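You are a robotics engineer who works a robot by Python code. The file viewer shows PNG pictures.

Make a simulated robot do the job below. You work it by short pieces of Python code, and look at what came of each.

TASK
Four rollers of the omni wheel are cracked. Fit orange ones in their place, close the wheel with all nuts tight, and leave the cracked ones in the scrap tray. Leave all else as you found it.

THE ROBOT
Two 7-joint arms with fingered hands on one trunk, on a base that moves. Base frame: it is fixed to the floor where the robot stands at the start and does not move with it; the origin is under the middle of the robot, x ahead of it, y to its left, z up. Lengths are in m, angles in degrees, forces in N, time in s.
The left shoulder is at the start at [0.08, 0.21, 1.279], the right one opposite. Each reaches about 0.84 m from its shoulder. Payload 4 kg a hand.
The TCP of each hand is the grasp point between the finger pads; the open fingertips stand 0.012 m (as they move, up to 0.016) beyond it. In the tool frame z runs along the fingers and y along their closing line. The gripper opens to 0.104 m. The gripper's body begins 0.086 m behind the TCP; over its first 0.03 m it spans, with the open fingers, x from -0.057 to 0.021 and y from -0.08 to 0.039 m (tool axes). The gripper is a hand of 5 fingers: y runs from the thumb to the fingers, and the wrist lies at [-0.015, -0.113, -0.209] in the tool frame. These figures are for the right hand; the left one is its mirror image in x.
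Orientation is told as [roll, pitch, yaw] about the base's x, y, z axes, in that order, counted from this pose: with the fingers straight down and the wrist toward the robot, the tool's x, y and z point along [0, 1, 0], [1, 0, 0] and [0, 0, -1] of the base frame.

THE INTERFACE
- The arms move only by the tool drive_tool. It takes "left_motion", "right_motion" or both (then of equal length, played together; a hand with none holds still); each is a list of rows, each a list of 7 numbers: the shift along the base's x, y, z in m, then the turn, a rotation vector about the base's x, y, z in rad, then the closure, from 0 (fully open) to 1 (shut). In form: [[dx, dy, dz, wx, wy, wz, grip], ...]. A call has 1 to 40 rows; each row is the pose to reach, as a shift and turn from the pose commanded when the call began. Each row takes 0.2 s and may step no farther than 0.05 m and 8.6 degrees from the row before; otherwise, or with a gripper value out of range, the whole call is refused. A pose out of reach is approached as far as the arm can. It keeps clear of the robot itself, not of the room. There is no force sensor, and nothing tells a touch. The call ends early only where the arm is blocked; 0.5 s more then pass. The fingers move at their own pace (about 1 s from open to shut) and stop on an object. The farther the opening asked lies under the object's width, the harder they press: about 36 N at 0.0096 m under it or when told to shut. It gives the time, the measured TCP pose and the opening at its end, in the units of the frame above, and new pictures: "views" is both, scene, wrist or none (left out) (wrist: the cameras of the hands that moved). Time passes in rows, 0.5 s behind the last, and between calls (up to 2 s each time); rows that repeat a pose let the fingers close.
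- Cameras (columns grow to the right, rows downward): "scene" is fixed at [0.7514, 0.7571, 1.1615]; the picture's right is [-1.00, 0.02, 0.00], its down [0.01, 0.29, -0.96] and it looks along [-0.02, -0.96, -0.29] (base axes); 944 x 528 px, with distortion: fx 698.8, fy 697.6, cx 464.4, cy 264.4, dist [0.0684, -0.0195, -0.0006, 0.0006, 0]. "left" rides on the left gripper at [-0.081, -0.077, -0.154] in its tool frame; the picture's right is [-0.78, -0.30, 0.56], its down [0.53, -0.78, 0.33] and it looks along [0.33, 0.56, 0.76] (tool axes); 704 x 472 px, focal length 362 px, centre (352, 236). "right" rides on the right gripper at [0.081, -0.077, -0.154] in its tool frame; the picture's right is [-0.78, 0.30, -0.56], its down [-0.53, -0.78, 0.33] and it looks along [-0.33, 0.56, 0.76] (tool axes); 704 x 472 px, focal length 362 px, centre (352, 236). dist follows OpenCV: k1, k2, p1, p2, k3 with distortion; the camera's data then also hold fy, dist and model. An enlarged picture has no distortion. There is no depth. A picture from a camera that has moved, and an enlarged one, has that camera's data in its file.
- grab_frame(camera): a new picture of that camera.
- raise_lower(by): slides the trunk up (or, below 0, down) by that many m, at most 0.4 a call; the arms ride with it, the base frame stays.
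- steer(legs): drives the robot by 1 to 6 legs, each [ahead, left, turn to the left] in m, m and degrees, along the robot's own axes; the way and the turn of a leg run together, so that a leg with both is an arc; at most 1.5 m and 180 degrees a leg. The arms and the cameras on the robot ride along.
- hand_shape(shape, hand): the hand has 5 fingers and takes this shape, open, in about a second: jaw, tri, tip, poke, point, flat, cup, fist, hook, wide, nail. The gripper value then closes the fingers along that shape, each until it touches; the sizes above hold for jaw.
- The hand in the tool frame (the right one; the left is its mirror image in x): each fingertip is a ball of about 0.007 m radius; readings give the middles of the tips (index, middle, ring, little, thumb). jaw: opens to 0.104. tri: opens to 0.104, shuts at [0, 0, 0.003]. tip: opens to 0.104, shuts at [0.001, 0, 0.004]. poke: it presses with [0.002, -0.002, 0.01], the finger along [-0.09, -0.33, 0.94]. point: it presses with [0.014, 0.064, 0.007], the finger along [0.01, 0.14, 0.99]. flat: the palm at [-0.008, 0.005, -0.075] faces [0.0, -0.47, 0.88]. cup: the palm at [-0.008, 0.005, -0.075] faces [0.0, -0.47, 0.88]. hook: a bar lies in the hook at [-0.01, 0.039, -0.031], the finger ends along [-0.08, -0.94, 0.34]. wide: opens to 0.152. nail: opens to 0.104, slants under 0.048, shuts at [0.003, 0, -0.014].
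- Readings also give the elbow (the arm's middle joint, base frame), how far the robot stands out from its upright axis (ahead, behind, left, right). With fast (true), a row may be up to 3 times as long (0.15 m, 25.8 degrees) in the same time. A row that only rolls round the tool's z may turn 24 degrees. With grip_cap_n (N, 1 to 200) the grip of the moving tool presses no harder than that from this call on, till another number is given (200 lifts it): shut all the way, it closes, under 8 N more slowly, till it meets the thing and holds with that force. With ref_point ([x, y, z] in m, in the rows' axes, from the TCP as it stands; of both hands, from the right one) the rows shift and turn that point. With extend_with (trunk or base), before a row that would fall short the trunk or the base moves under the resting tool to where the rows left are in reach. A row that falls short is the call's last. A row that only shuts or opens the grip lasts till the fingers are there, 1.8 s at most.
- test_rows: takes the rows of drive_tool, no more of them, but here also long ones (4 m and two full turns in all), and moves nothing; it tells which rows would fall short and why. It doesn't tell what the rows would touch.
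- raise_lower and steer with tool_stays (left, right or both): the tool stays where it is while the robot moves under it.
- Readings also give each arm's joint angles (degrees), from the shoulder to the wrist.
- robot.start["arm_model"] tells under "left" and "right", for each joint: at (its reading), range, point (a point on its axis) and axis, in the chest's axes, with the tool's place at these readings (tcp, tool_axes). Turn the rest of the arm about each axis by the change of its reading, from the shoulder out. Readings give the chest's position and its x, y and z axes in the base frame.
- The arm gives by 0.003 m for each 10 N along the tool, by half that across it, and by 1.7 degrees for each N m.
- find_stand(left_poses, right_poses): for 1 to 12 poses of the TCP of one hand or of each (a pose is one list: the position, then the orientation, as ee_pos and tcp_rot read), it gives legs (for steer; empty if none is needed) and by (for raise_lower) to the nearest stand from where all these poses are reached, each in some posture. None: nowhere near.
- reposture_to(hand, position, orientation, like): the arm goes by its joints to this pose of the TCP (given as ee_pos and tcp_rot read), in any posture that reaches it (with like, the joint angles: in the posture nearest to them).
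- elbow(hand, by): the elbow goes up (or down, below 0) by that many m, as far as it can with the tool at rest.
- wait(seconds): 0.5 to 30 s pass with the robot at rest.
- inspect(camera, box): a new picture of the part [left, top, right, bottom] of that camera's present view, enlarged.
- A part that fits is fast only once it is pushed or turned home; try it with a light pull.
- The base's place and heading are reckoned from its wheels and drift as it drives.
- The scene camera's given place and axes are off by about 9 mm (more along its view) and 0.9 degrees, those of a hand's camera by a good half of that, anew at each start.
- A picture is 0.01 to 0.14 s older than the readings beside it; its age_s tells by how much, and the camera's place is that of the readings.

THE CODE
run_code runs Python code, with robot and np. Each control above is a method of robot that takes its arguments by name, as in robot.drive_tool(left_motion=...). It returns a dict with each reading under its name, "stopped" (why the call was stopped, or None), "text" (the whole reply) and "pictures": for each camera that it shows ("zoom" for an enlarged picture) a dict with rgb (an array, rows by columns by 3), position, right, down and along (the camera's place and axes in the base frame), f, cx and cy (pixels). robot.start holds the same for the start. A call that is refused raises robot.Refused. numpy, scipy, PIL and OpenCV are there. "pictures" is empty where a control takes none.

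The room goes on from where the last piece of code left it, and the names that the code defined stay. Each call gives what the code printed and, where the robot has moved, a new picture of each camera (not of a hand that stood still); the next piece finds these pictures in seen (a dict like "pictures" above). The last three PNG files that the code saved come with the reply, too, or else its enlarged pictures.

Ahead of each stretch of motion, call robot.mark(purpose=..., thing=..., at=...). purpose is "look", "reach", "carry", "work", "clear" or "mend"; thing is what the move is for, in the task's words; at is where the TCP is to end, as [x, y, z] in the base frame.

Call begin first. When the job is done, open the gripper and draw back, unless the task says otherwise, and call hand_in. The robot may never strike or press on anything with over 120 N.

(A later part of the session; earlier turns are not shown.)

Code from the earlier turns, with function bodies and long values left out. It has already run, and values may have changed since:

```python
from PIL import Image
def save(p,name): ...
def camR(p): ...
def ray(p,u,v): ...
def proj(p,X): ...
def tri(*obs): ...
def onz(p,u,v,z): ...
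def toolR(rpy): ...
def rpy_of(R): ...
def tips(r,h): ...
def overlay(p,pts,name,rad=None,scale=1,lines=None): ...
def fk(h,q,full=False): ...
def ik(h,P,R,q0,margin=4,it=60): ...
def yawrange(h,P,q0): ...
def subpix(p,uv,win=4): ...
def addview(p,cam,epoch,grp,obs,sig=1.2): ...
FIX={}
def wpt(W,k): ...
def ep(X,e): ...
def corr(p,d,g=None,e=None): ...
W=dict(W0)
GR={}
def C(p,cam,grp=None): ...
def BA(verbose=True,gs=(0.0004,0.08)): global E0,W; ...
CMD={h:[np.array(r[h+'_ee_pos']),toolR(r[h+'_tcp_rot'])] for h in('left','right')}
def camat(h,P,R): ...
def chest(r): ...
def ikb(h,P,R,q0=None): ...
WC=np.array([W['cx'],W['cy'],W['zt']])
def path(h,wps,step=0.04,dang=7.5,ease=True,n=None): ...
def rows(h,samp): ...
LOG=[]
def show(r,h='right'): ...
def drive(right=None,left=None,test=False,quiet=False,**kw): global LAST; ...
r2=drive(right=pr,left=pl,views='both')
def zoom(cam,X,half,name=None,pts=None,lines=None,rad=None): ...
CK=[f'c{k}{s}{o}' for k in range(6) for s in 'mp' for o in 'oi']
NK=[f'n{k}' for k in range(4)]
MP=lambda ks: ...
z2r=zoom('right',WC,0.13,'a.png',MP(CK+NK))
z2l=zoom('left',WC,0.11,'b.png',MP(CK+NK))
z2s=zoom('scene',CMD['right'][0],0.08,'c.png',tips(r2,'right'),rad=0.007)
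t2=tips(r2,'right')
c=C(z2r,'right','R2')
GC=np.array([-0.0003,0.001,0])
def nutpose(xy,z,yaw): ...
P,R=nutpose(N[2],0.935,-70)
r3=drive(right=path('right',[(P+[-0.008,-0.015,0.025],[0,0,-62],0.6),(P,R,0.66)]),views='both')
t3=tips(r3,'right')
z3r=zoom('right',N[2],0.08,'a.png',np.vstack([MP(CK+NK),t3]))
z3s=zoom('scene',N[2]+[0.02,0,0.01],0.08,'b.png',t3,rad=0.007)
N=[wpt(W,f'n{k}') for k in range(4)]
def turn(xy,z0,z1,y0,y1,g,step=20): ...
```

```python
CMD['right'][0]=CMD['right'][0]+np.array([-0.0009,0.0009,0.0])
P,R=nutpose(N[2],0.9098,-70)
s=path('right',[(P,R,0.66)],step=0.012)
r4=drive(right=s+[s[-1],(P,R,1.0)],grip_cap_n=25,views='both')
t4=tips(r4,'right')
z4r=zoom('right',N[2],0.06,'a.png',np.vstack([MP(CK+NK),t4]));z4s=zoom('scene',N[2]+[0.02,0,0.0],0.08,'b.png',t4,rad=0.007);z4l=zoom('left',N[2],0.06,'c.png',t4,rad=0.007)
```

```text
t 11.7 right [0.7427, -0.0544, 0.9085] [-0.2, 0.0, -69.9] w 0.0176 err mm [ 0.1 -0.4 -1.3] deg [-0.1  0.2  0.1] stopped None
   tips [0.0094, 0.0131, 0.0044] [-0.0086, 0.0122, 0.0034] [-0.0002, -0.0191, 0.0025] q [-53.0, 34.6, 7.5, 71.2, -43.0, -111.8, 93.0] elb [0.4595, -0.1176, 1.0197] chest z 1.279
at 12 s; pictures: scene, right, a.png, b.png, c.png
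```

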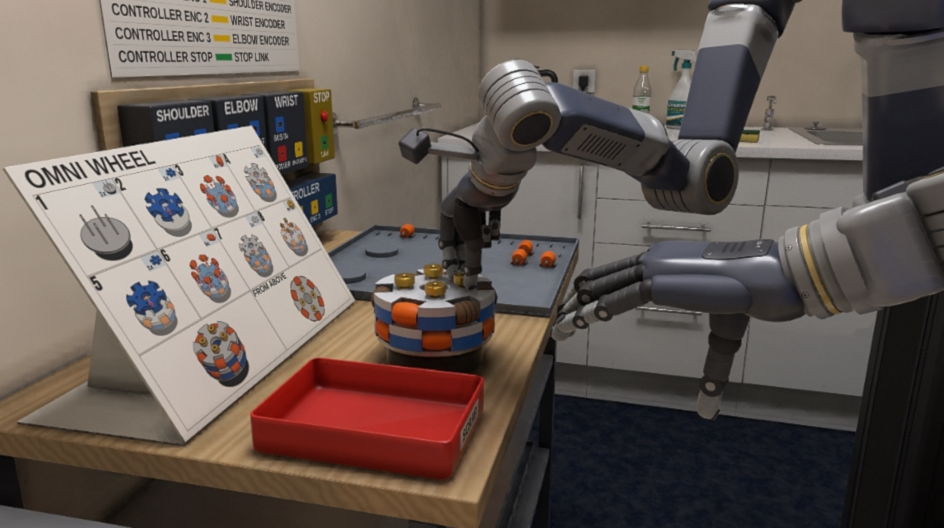

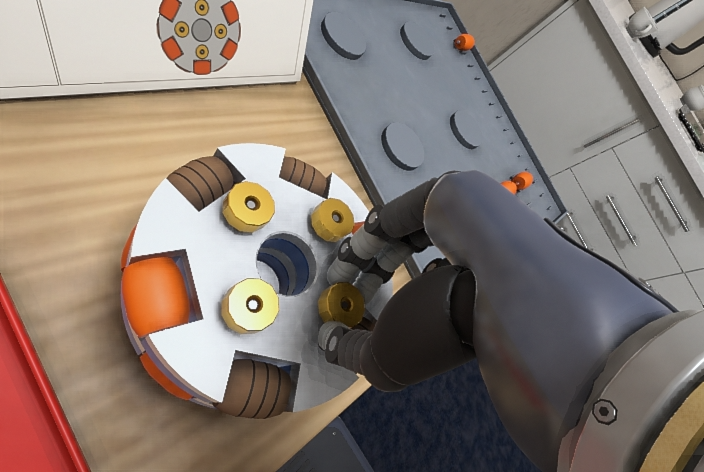

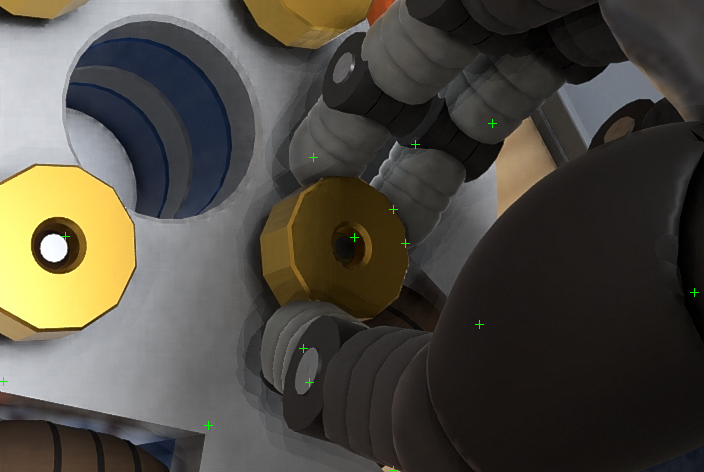

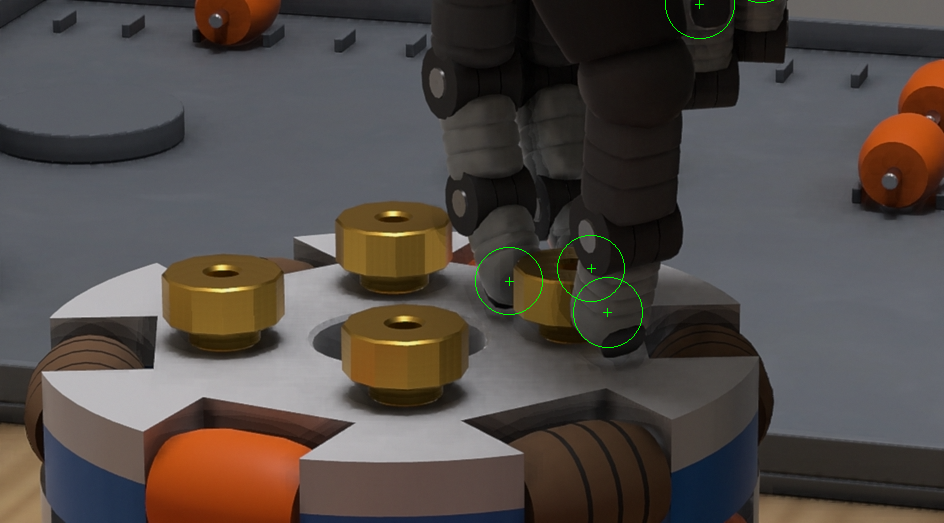

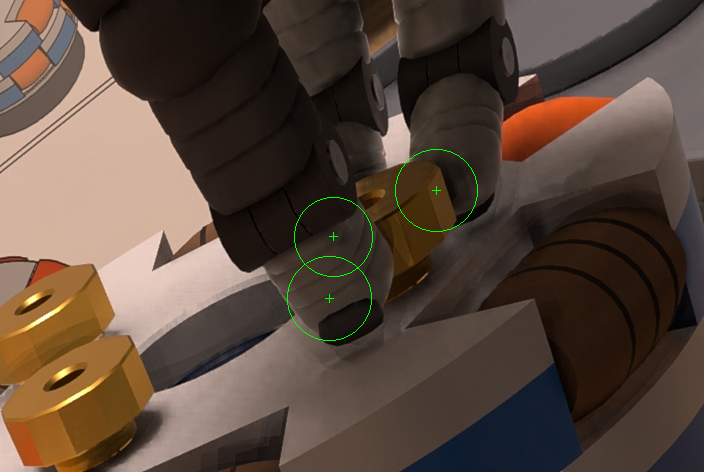

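```python
def intool(r,X,h='right'): return toolR(r[h+'_tcp_rot']).T@(np.array(X)-np.array(r[h+'_ee_pos']))
c=C(z4r,'right');X=onz(c,349,243,W['zn']);print(X,intool(r4,X), intool(r4,N[2]))
addview(z4r,'right',1,'R4',dict(n2=(349,243),n1=(59,245),c2pi=(205,433)))
GC=np.array([0.0002,-0.0008,0])
ax=CMD['right'][0]+CMD['right'][1]@GC;print(ax)
robot.mark(purpose='work',thing='nut',at=list(map(float,CMD['right'][0])))
r5=drive(right=turn(ax,0.9098,0.9102,-70,20,1.0,8),views='both')
t5=tips(r5,'right')
z5r=zoom('right',WC,0.1,'a.png',np.vstack([MP(CK+NK)]));z5s=zoom('scene',N[2]+[0.02,0,0.0],0.08,'b.png',MP(CK+NK))
```

```text
[ 0.7428 -0.0535  0.9104] [ 0.0004 -0.0008 -0.0019] [-0.0003  0.0006 -0.0019]
[ 0.7425 -0.0532  0.9098]
t 14.7 right [0.7442, -0.0533, 0.9116] [-0.3, -0.3, 20.4] w 0.0121 err mm [ 0.9 -0.2  1.4] deg [-0.2 -0.4  0.4] stopped None
   tips [0.0108, 0.0119, 0.0049] [-0.0086, 0.0122, 0.0034] [0.0003, -0.0176, 0.0035] q [-34.8, 13.1, 3.4, 100.5, -1.6, -76.0, 0.8] elb [0.3918, -0.2028, 0.9841] chest z 1.2787
at 15 s; pictures: scene, right, a.png, b.png
```

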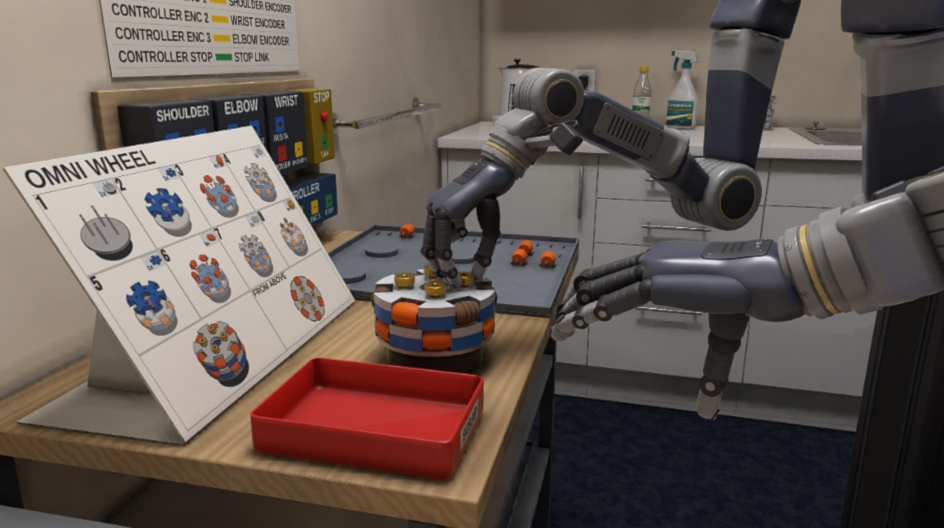

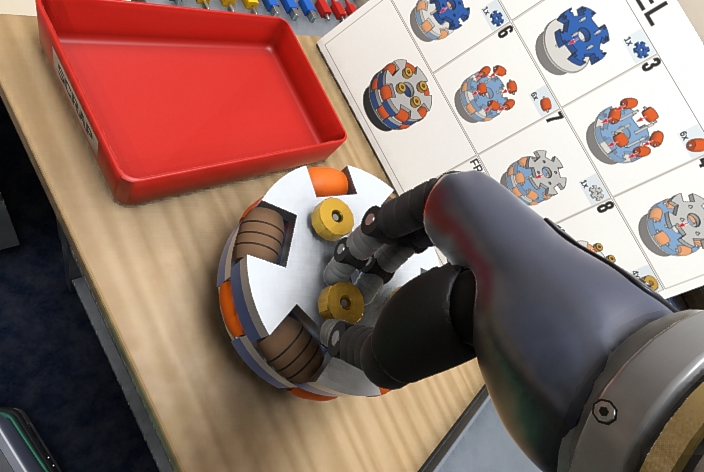

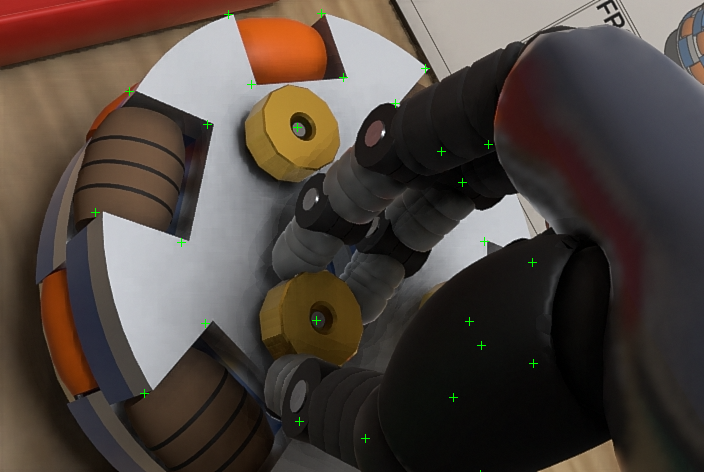

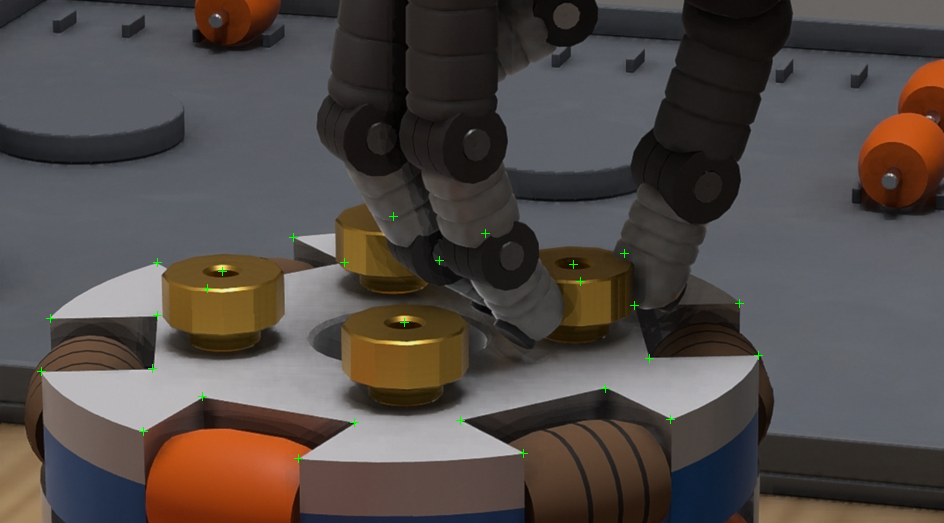

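```python
addview(z5r,'right',1,'R5',dict(c1po=(233,14),c1pi=(255,84),c1mo=(326,14),c1mi=(347,77),c0po=(429,68),c2mo=(136,91),c2mi=(213,125),c2po=(103,212),c2pi=(189,241),c3mo=(151,390),c3mi=(212,321),n1=(302,127)))
r6=drive(right=turn(ax,0.9102,0.9108,20,140,1.0,8),views='both')
z6r=zoom('right',WC,0.1,'a.png',np.vstack([MP(CK+NK)]));z6s=zoom('scene',N[2]+[0.02,0,0.0],0.08,'b.png',MP(CK+NK));z6l=zoom('left',N[2],0.06,'c.png',MP(NK))
```

```text
t 18.2 right [0.7417, -0.0523, 0.9119] [-0.1, -0.3, 140.1] w 0.0126 err mm [-0.3  0.2  1.1] deg [0.3 0.2 0.1] stopped None
   tips [0.0089, 0.0119, 0.0035] [-0.0086, 0.0122, 0.0034] [-0.0014, -0.0184, 0.0036] q [-16.6, 47.9, -13.5, 50.2, 44.3, -115.0, -113.0] elb [0.5571, -0.2051, 1.064] chest z 1.2791
at 18 s; pictures: scene, right, a.png, b.png, c.png
```

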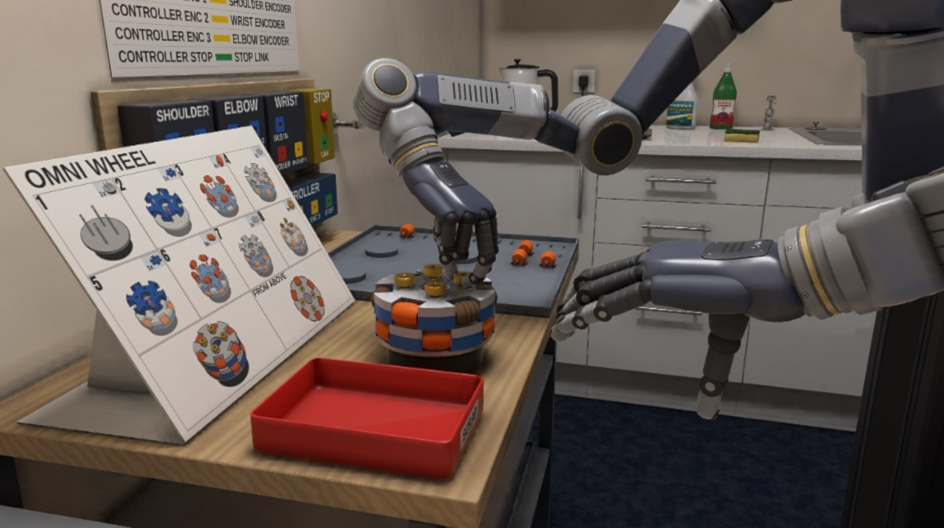

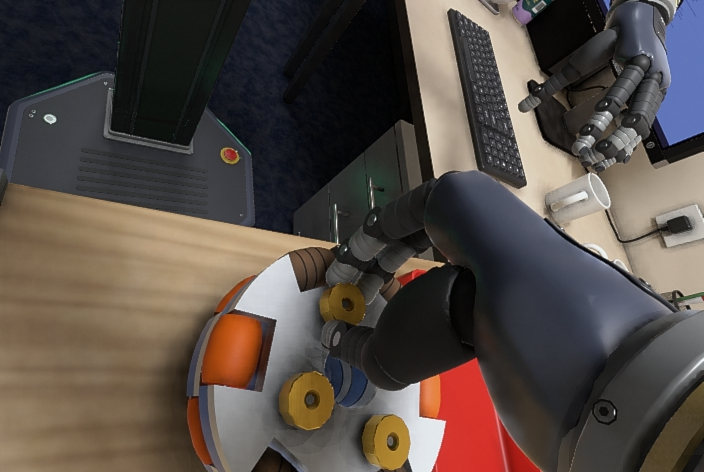

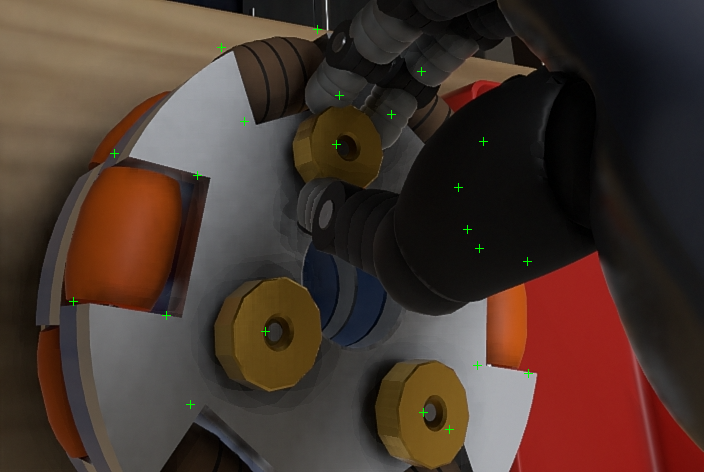

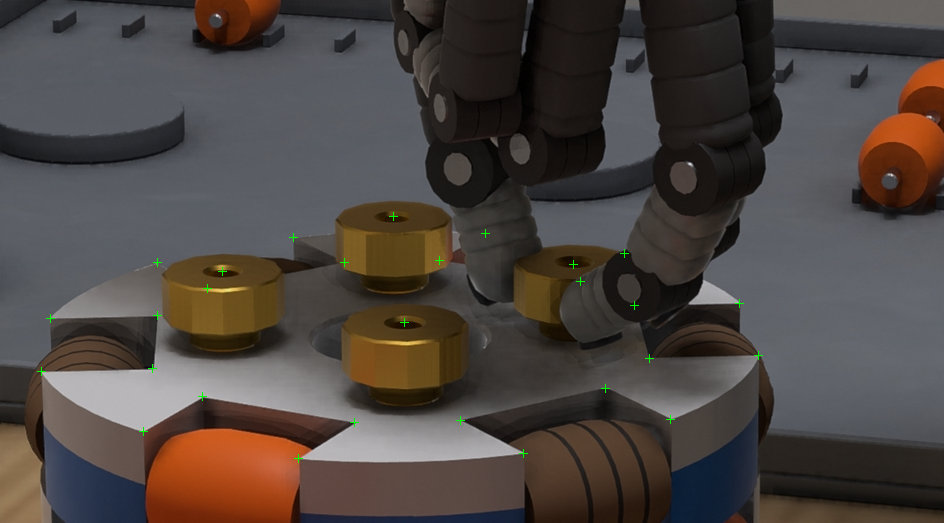

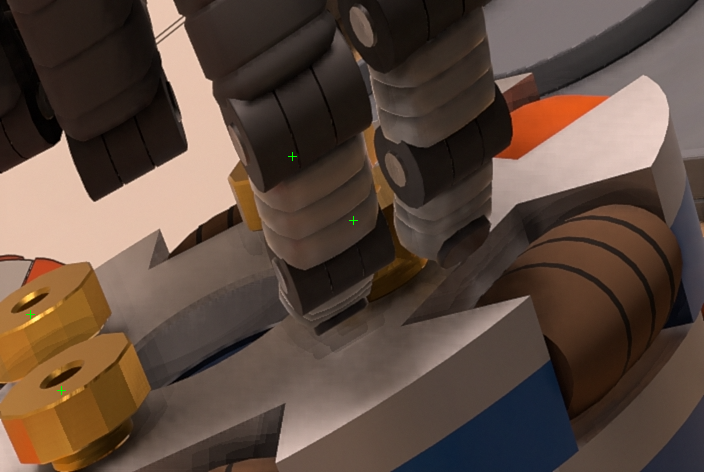

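```python
addview(z6r,'right',1,'R6',dict(c3po=(232,50),c3pi=(256,124),c4mo=(127,156),c4mi=(210,178),c4po=(88,304),c4pi=(181,318),c5mi=(204,405),c1mo=(537,374),c1mi=(487,365),n3=(276,331),n0=(433,412)))
BA(gs=(0.0007,0.12));print({k:np.r_[v[:3]*1000,np.degrees(v[3:])].round(2) for k,v in GR.items()})
N=[wpt(W,f'n{k}') for k in range(4)];print(N,ax)
def crop(p,X,cam,half=90,sc=3):
    u,v=proj(C(p,cam),X)[0];u,v=int(round(u)),int(round(v))
    return Image.fromarray(np.asarray(p['rgb']).astype(np.uint8)).crop((u-half,v-half*2//3,u+half,v+half)).resize((2*half*sc,(half+half*2//3)*sc),Image.LANCZOS)
def strip(ims,name):
    o=Image.new('RGB',(sum(i.width for i in ims),max(i.height for i in ims)));x=0
    for i in ims:o.paste(i,(x,0));x+=i.width
    o.save(name)
strip([crop(p,N[2],'scene',70) for p in(z3s,z5s,z6s)],'a.png')
strip([crop(p,X,'right',100,2) for p,X in((z4r,N[2]),)]+[crop(p,N[2],'right',66,3) for p in(z5r,z6r)],'b.png')
```

```text
scene None 24 rms 0.78 []
left L0 25 rms 0.73 []
left L1 11 rms 0.29 []
right R1 9 rms 0.33 []
scene None 4 rms 2.46 []
scene None 3 rms 4.39 []
scene None 4 rms 0.94 []
scene None 2 rms 0.32 []
right R1 2 rms 0.55 []
right R1 4 rms 0.82 []
right R0 3 rms 0.59 []
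scene None 2 rms 0.35 []
left L0 1 rms 1.53 []
left L1 1 rms 0.52 []
right R2 22 rms 0.61 []
left L2 18 rms 0.73 []
scene None 2 rms 1.56 []
right R2 2 rms 1.10 []
right R3 8 rms 0.60 []
scene None 3 rms 2.33 []
right R3 10 rms 1.36 [('c0po', array([-2.1, -1.3])), ('c0mo', array([-2.8,  2.5])), ('c1mo', array([2.2, 2.4]))]
right R4 3 rms 0.81 []
right R5 12 rms 0.59 []
right R6 11 rms 0.87 []
scene [-2.3686 -4.9798 -5.09  ] [ 0.1057 -0.5243 -0.2521] sd [1.7 1.  1.5] [0.06 0.11 0.06]
left [ 2.2687  3.5172 -0.1717] [-0.0653  0.0975 -0.4728] sd [1.1 1.  1. ] [0.12 0.14 0.12]
right [ 1.328  -0.1832 -9.1545] [0.3005 0.3619 0.0549] sd [0.6 0.6 0.6] [0.12 0.12 0.11]
E0 [0.0006 0.     0.0028]
{'cx': (0.779, 0.0003), 'cy': (-0.0516, 0.0004), 'zt': (0.8959, 0.0004), 'phi': (3.3508, 0.1116), 'Rp': (0.0745, 0.0001), 'w': (0.0171, 0.0), 'rf': (0.0502, 0.0001), 'rs': (0.036, 0.0001), 'al': (0.0799, 0.1133), 'zn': (0.9107, 0.0004)}
{'f_p1': array([ 0.7416, -0.4803,  0.8124]), 'f_mat': array([ 0.6151, -0.1952,  0.8156]), 'f_ax1': array([ 0.6433, -0.4318,  0.8175]), 'f_ax2': array([ 0.5931, -0.4179,  0.8175]), 'f_p3': array([ 0.7847, -0.3267,  0.8133]), 'f_board': array([ 0.9065, -0.2561,  0.8072]), 'f_board2': array([1.0184, 0.1468, 0.8034])}
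{'L0': array([-0.18, -0.03,  0.22, -0.03, -0.  , -0.01]), 'L1': array([ 0.36, -0.4 , -0.39, -0.09, -0.06, -0.01]), 'R0': array([ 0.11,  0.07,  0.13,  0.01, -0.07,  0.03]), 'R1': array([-0.14,  0.33, -0.62,  0.04,  0.12,  0.1 ]), 'L2': array([-0.17,  0.51, -0.16,  0.08,  0.05,  0.08]), 'R2': array([ 0.15, -0.1 ,  0.09, -0.05,  0.03, -0.01]), 'R3': array([-1.05,  0.16,  0.16, -0.06,  0.07,  0.02]), 'R4': array([-0.38, -0.73,  0.26, -0.07,  0.01, -0.07]), 'R5': array([-0.53,  0.52,  0.16,  0.07,  0.01,  0.  ]), 'R6': array([-0.25, -0.27,  0.02, -0.05,  0.03, -0.07])}
[array([ 0.8149, -0.0494,  0.9107]), array([ 0.7768, -0.0157,  0.9107]), array([ 0.7431, -0.0537,  0.9107]), array([ 0.7811, -0.0875,  0.9107])] [ 0.7425 -0.0532  0.9098]
at 18 s; pictures: a.png, b.png
```

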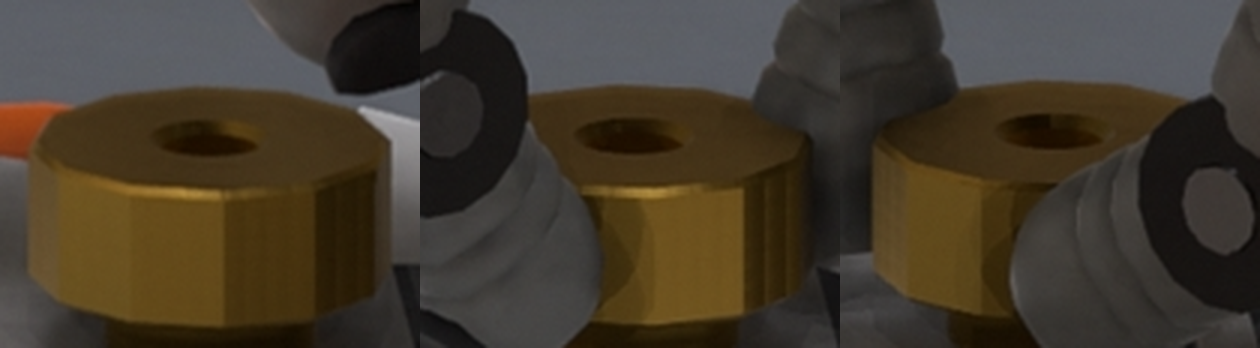

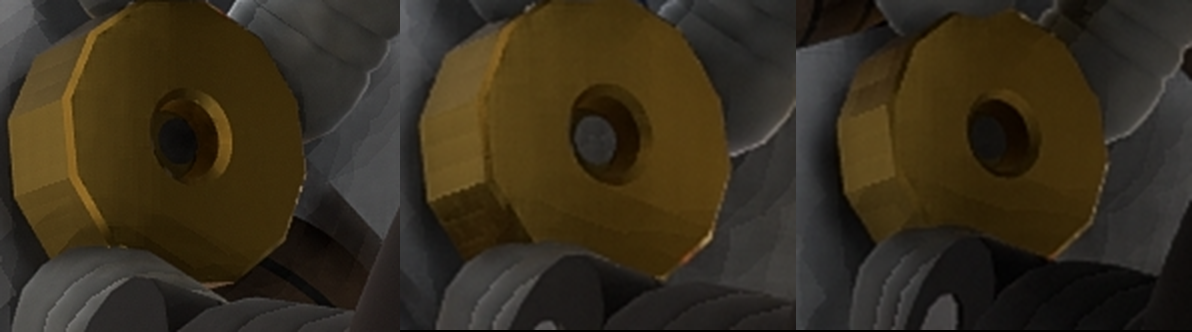

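```python
GC=np.array([0.0002,-0.001,0]);GO=0.66
def cur_yaw():
    y=rpy_of(CMD['right'][1])[2];return y
def swing(xy,z0,z1,y0,y1,g,step=20,hop=0.004):
    n=int(np.ceil(abs(y1-y0)/step))+1;w=np.ones(n);w[0]=w[-1]=0.5;s=np.cumsum(w)/w.sum();out=[]
    for i,f in enumerate(s):
        h=hop*min(1,(i+1)/1.5,(n-1-i)/1.5)
        out.append((*nutpose(xy,z0+(z1-z0)*f+h,y0+(y1-y0)*f),g))
    return out
def hold(g,n=1): return [(CMD['right'][0].copy(),CMD['right'][1].copy(),g)]*n
s=hold(GO)+swing(N[2],0.9108,0.9112,140,-70,GO,18)
try:
    r=drive(right=s+[s[-1],(s[-1][0],s[-1][1],1.0)])
except robot.Refused as e: print('refused',e)
```

```text
refused row 2 steps farther than a row can; nothing moved
at 18 s; pictures: scene
```

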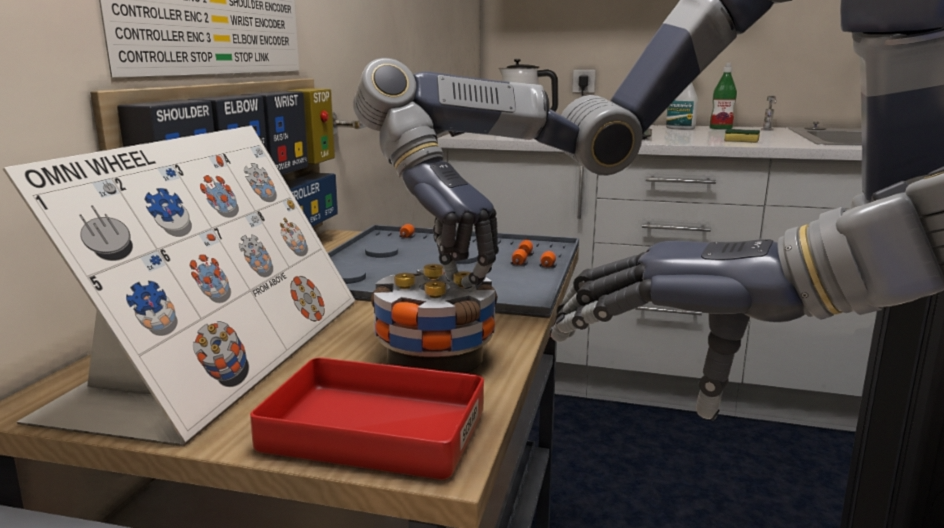

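```python
def swing(xy,z0,z1,y0,y1,g,step=18,hop=0.0035):
    sg=np.sign(y1-y0);a,b=y0+8*sg,y1-8*sg;n=int(np.ceil(abs(b-a)/step));zz=max(z0,z1)+hop
    out=[(*nutpose(xy,zz,a),g)]
    out+=[(*nutpose(xy,zz,a+(b-a)*(i+1)/n),g) for i in range(n)]
    return out+[(*nutpose(xy,z1,y1),g)]
s=hold(GO)+swing(N[2],0.9108,0.9108,140,-70,GO,18)
try:
    r=drive(right=s+[s[-1],(s[-1][0],s[-1][1],1.0)])
except robot.Refused as e: print('refused',e)
z7s=zoom('scene',N[2]+[0.02,0,0.0],0.08,'a.png',MP(NK));z7r=zoom('right',N[2],0.06,'b.png',MP(CK+NK))
```

```text
t 23.6 right [0.7422, -0.0542, 0.9113] [0.2, 0.0, -69.7] w 0.0158 err mm [-1.   0.5  0.5] deg [ 0.1 -0.2  0.3] stopped None
   tips [0.0089, 0.0119, 0.0035] [-0.0098, 0.0109, 0.0037] [0.0006, -0.0201, 0.0032] q [-48.4, 34.2, 0.0, 71.9, -38.7, -113.5, 95.0] elb [0.4648, -0.1316, 1.023] chest z 1.2785
at 24 s; pictures: scene, right, a.png, b.png
```

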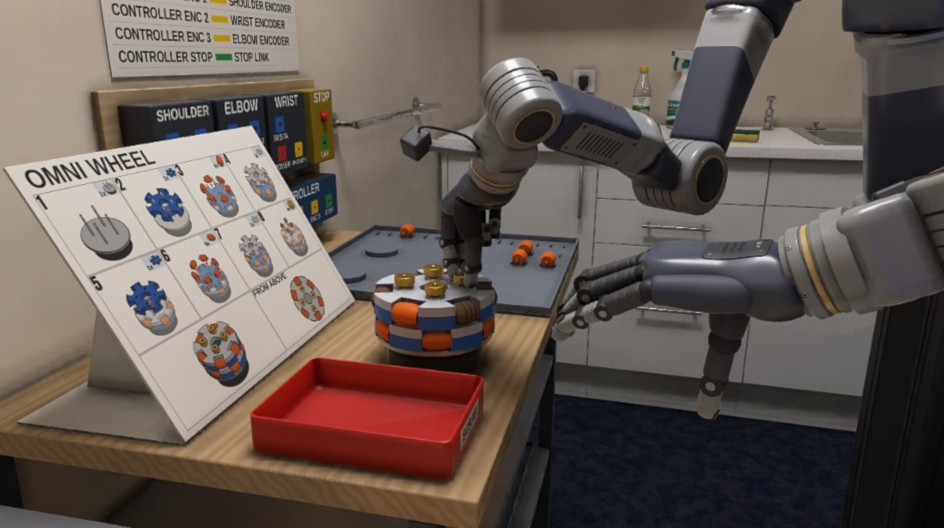

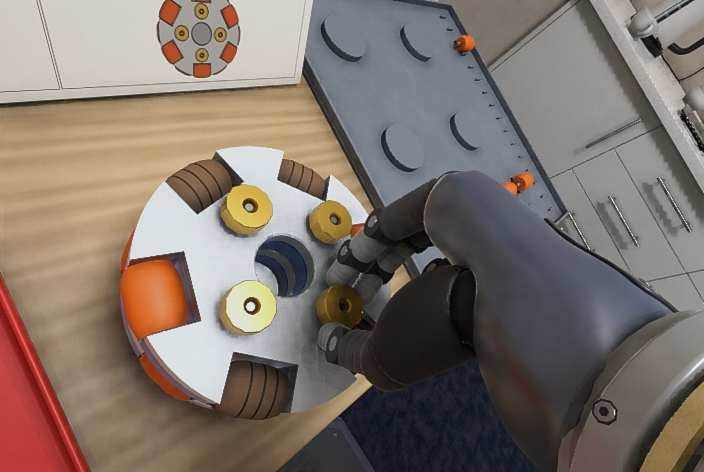

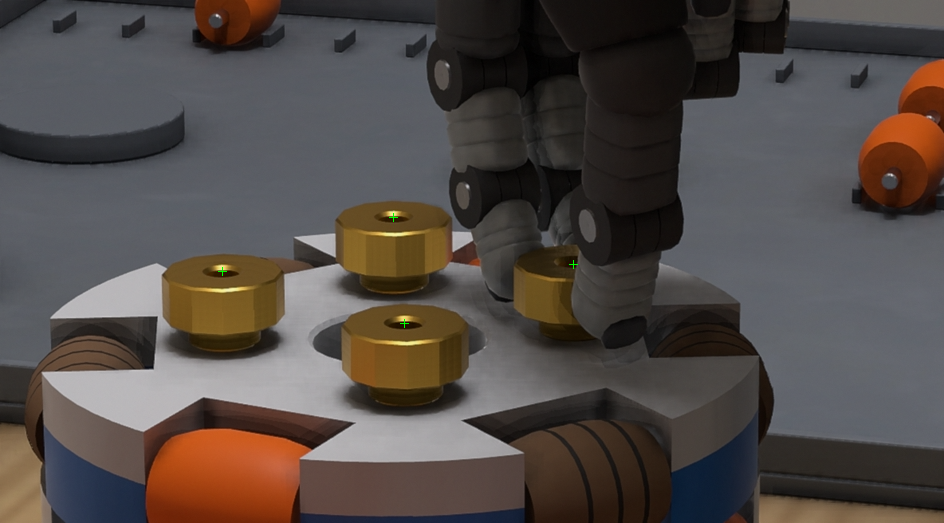

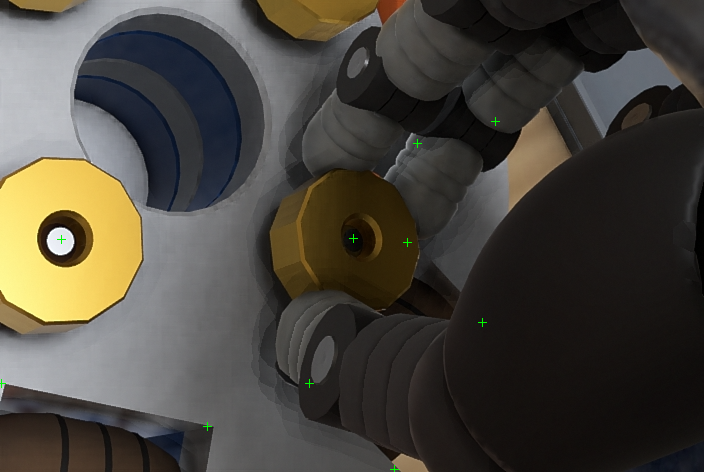

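```python
r=drive(right=turn(N[2],0.9108,0.9135,-70,140,1.0,12))
z8s=zoom('scene',N[2]+[0.02,0,0.0],0.08);z8r=zoom('right',N[2],0.06,'b.png',MP(CK+NK))
strip([crop(p,N[2],'scene',70) for p in(z3s,z6s,z8s)],'a.png')
```

```text
t 27.9 right [0.7419, -0.0511, 0.9139] [-0.4, -0.6, 140.0] w 0.0116 err mm [-0.5  1.8  0.4] deg [ 0.7  0.2 -0. ] stopped None
   tips [0.0053, 0.0132, 0.004] [-0.0112, 0.0112, 0.0041] [-0.0041, -0.0169, 0.0022] q [-16.2, 48.2, -14.2, 50.4, 45.4, -115.2, -112.7] elb [0.5558, -0.2033, 1.0626] chest z 1.2776
at 28 s; pictures: scene, right, b.png, a.png
```

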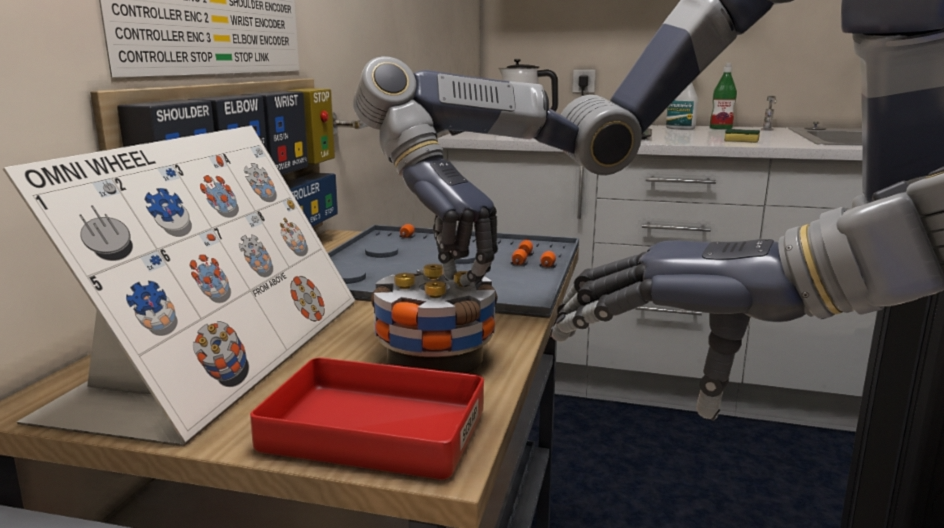

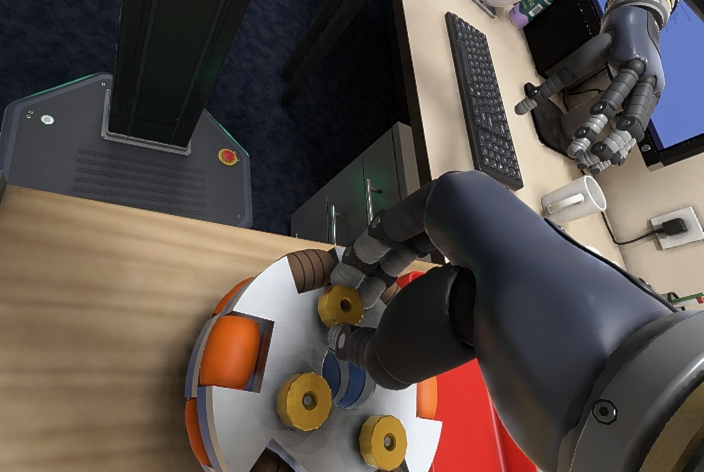

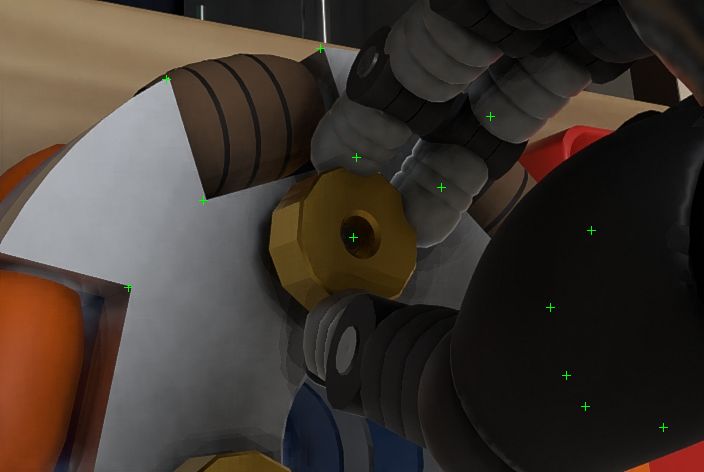

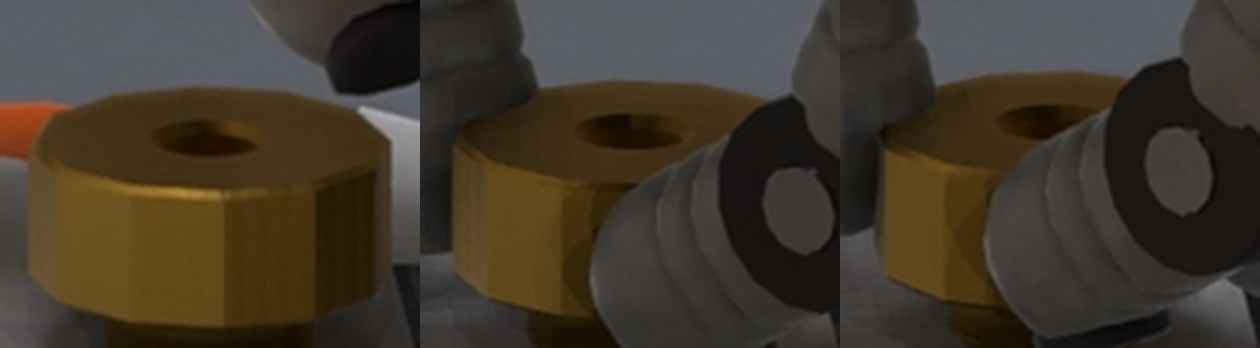

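```python
strip([crop(p,N[2]-[0,0,0.004],'scene',100,3) for p in(z6s,z8s)],'a.png')
z8l=zoom('left',N[2],0.06,'b.png',MP(NK))
print([ (l['time'],l['right_fingertips'][0],l['right_fingertips'][1],l['right_fingertips'][4]) for l in LOG])
```

```text
[(7.4, [0.0074, 0.044, 0.0038], [-0.0089, 0.0442, 0.004], [0.0006, -0.0449, 0.0032]), (9.3, [0.0079, 0.0237, 0.004], [-0.0089, 0.0249, 0.0039], [-0.0001, -0.0236, 0.0027]), (11.7, [0.0094, 0.0131, 0.0044], [-0.0086, 0.0122, 0.0034], [-0.0002, -0.0191, 0.0025]), (14.7, [0.0108, 0.0119, 0.0049], [-0.0086, 0.0122, 0.0034], [0.0003, -0.0176, 0.0035]), (18.2, [0.0089, 0.0119, 0.0035], [-0.0086, 0.0122, 0.0034], [-0.0014, -0.0184, 0.0036]), (23.6, [0.0089, 0.0119, 0.0035], [-0.0098, 0.0109, 0.0037], [0.0006, -0.0201, 0.0032]), (27.9, [0.0053, 0.0132, 0.004], [-0.0112, 0.0112, 0.0041], [-0.0041, -0.0169, 0.0022])]
at 28 s; pictures: a.png, b.png
```

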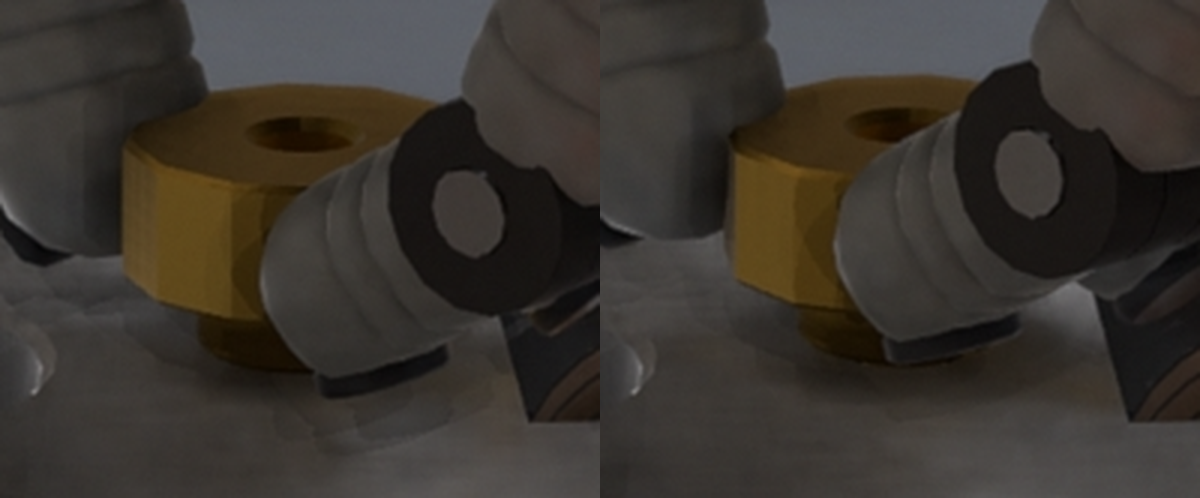

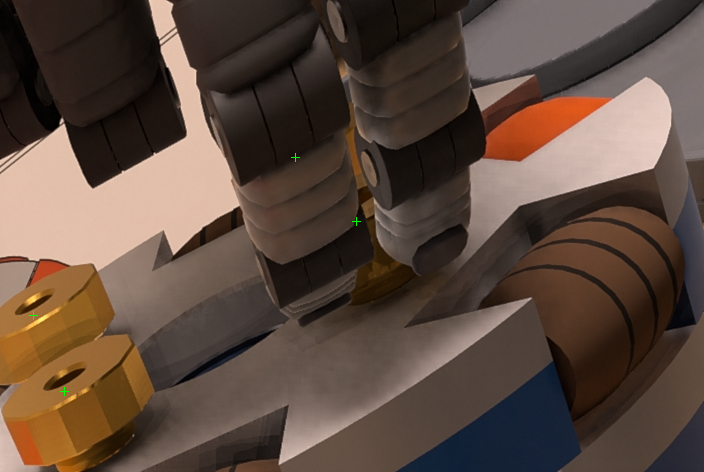

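```python
def stroke(xy,z,y0,y1,cap=20,step=12,pitch=0.001,lift=0,first=False):
    """regrip at y0 (from the present yaw) and turn to y1"""
    if not first:
        yc=cur_yaw();yc=yc+360 if yc<-100 else yc
        s=hold(GO)+swing(xy,z,z,yc,y0,GO,20)
        drive(right=s+[s[-1],(s[-1][0],s[-1][1],1.0)],grip_cap_n=cap,quiet=True)
    z1=z+pitch*(y1-y0)/360
    s=turn(xy,z,z1,y0,y1,1.0,step)
    if lift: s+=[(s[-1][0]+[0,0,lift/2],s[-1][1],1.0),(s[-1][0]+[0,0,lift],s[-1][1],1.0)]
    return drive(right=s)
r=stroke(N[2],0.9105,-70,140,lift=0.003)
z9s=zoom('scene',N[2]+[0.02,0,0.0],0.08);z9r=zoom('right',N[2],0.06,'b.png',MP(CK+NK))
strip([crop(p,N[2],'scene',70) for p in(z3s,z8s,z9s)],'a.png')
```

```text
t 37.6 right [0.7431, -0.0504, 0.9139] [-0.8, -0.2, 139.9] w 0.0125 err mm [ 0.7  2.5 -0.2] deg [ 0.7 -0.4 -0.1] stopped None
   tips [0.0102, 0.0129, 0.0034] [-0.0096, 0.0103, 0.0052] [-0.0012, -0.0189, 0.0032] q [-15.7, 47.9, -15.3, 51.0, 46.1, -114.6, -112.4] elb [0.5541, -0.2101, 1.0619] chest z 1.2777
at 38 s; pictures: scene, b.png, a.png
```

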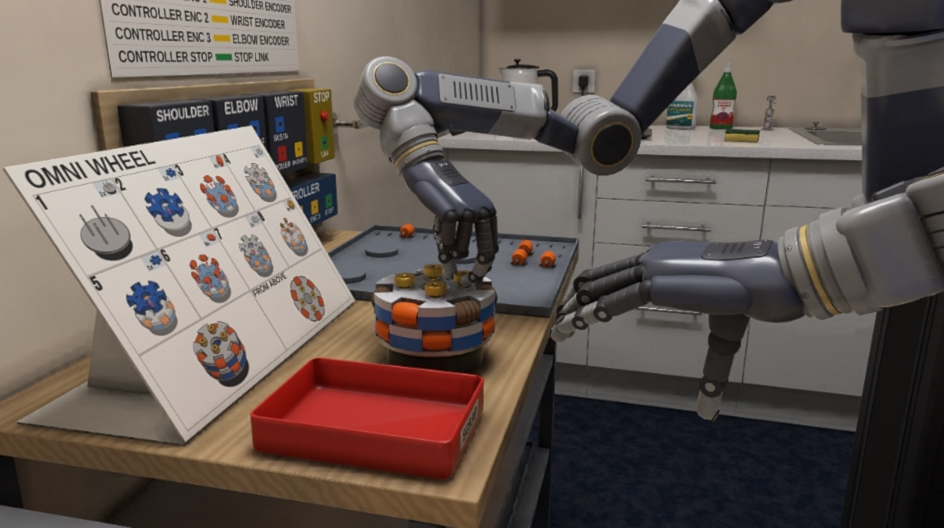

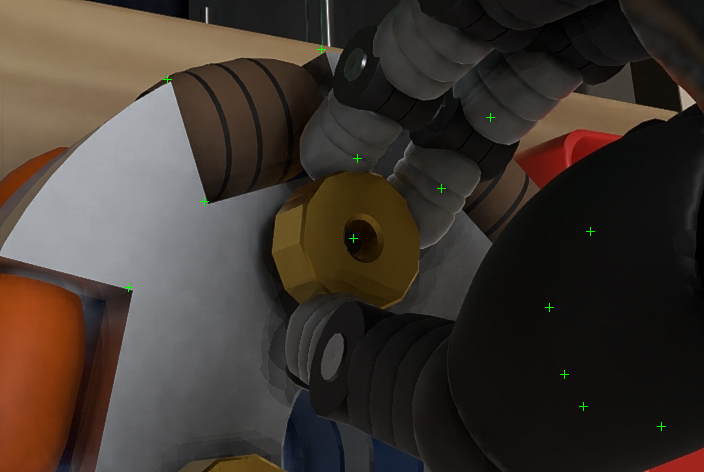

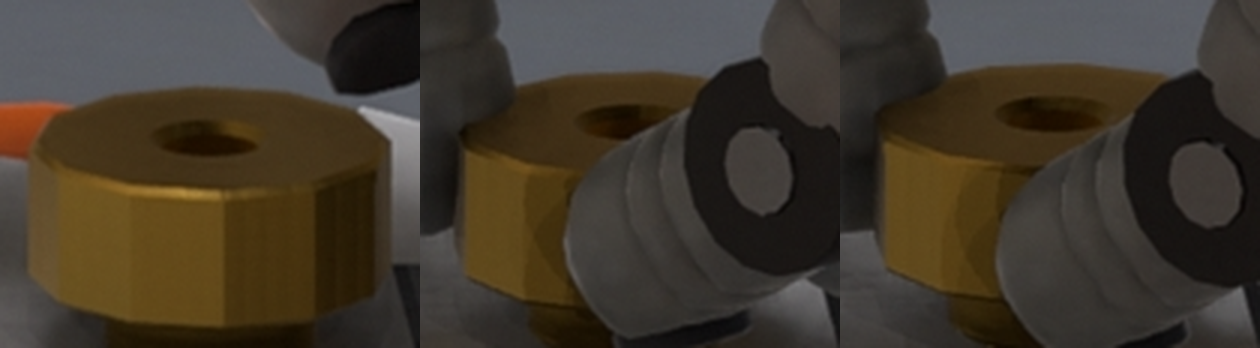

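```python
r=stroke(N[2],0.9111,-70,140,lift=0.003,step=15)
z10s=zoom('scene',N[2]+[0.02,0,0.0],0.08);z10r=zoom('right',N[2],0.06,'b.png',MP(CK+NK))
strip([crop(p,N[2],'scene',70) for p in(z3s,z9s,z10s)],'a.png')
```

```text
t 46.3 right [0.7429, -0.051, 0.9122] [-0.4, -0.3, 139.9] w 0.0164 err mm [ 0.5  1.9 -2.5] deg [ 0.5 -0.  -0.1] stopped None
   tips [0.0081, 0.0138, 0.0039] [-0.0091, 0.0113, 0.003] [-0.0006, -0.018, 0.0013] q [-15.5, 48.2, -15.8, 50.5, 46.5, -114.5, -112.2] elb [0.5583, -0.2101, 1.0652] chest z 1.2783
at 46 s; pictures: scene, right, b.png, a.png
```

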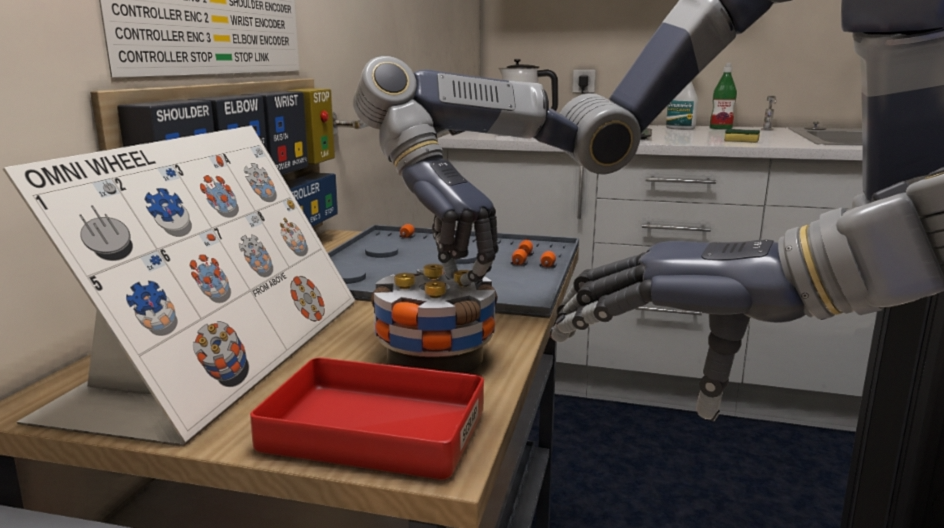

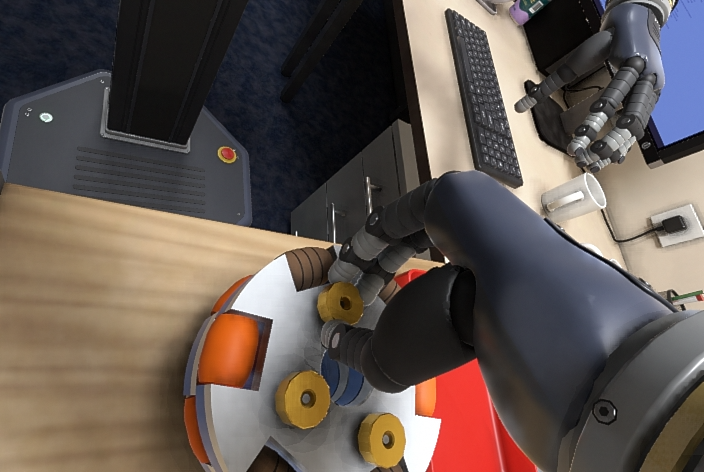

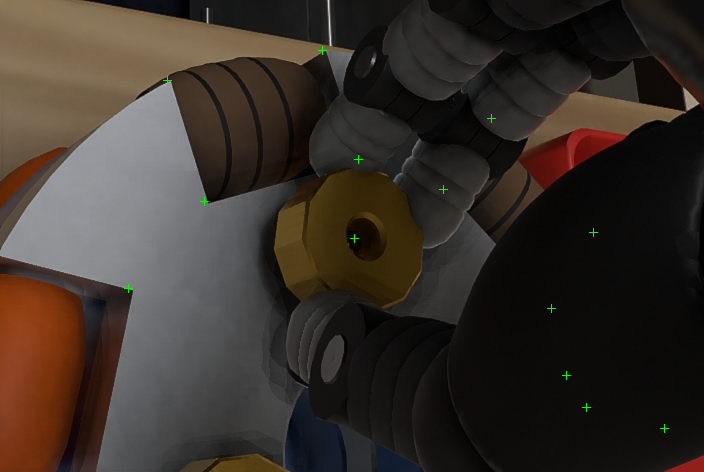

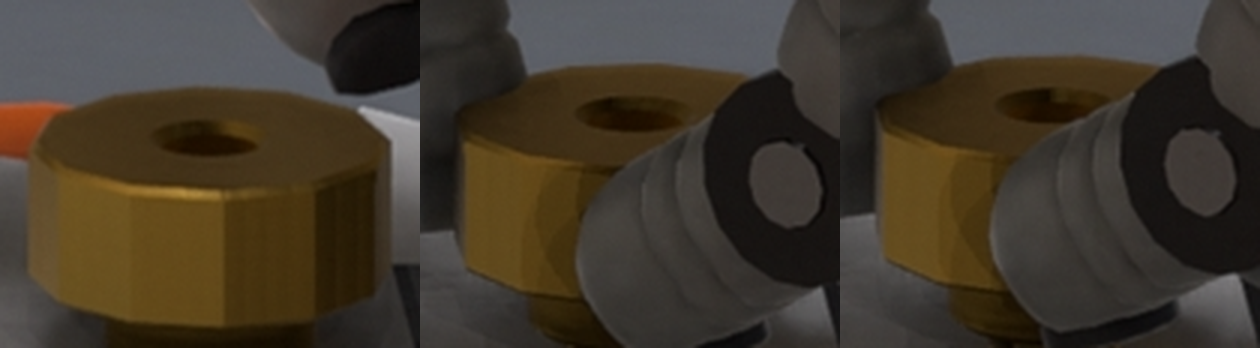

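```python
for k in (2,0,1,3):
    for ye in(200,-130):
        s=[(*nutpose(N[k],0.912,140),0.66)]+turn(N[k],0.912,0.912,140,ye,0.66,10)
        a=robot.test_rows(right_motion=rows('right',s))
        ys=[round(float(rpy_of(x[1])[2])) for x in s]
        t=a['text'].split('\n')[0]
        import re
        m=re.search(r'row (\d+)',t) if 'short' in t else None
        print(k,ye,(ys[int(m.group(1))-1],t[30:200]) if m else t)
```

```text
2 200 every row is in reach
2 -130 every row is in reach
0 200 (155, 'ow 3, 4, 5, 6, 7, 8 (row 3: joint 4 at its end (1 is at the shoulder); short by 0.002 m and 10.0 degrees; no clear posture reaches the last pose from here; it does with t')
0 -130 (-125, 'ow 28, 29 (row 28: joint 4 at its end (1 is at the shoulder); short by 0.002 m and 5.0 degrees; the last pose is in reach with the trunk moved by -0.1 m; with extend_with')
1 200 (-175, 'ow 6, 7, 8 (row 6: joint 4 at its end (1 is at the shoulder); short by 0.003 m and 9.0 degrees; the last pose is in reach with the trunk moved by -0.1 m; with extend_with')
1 -130 every row is in reach
3 200 every row is in reach
3 -130 every row is in reach
at 46 s; pictures: scene
```

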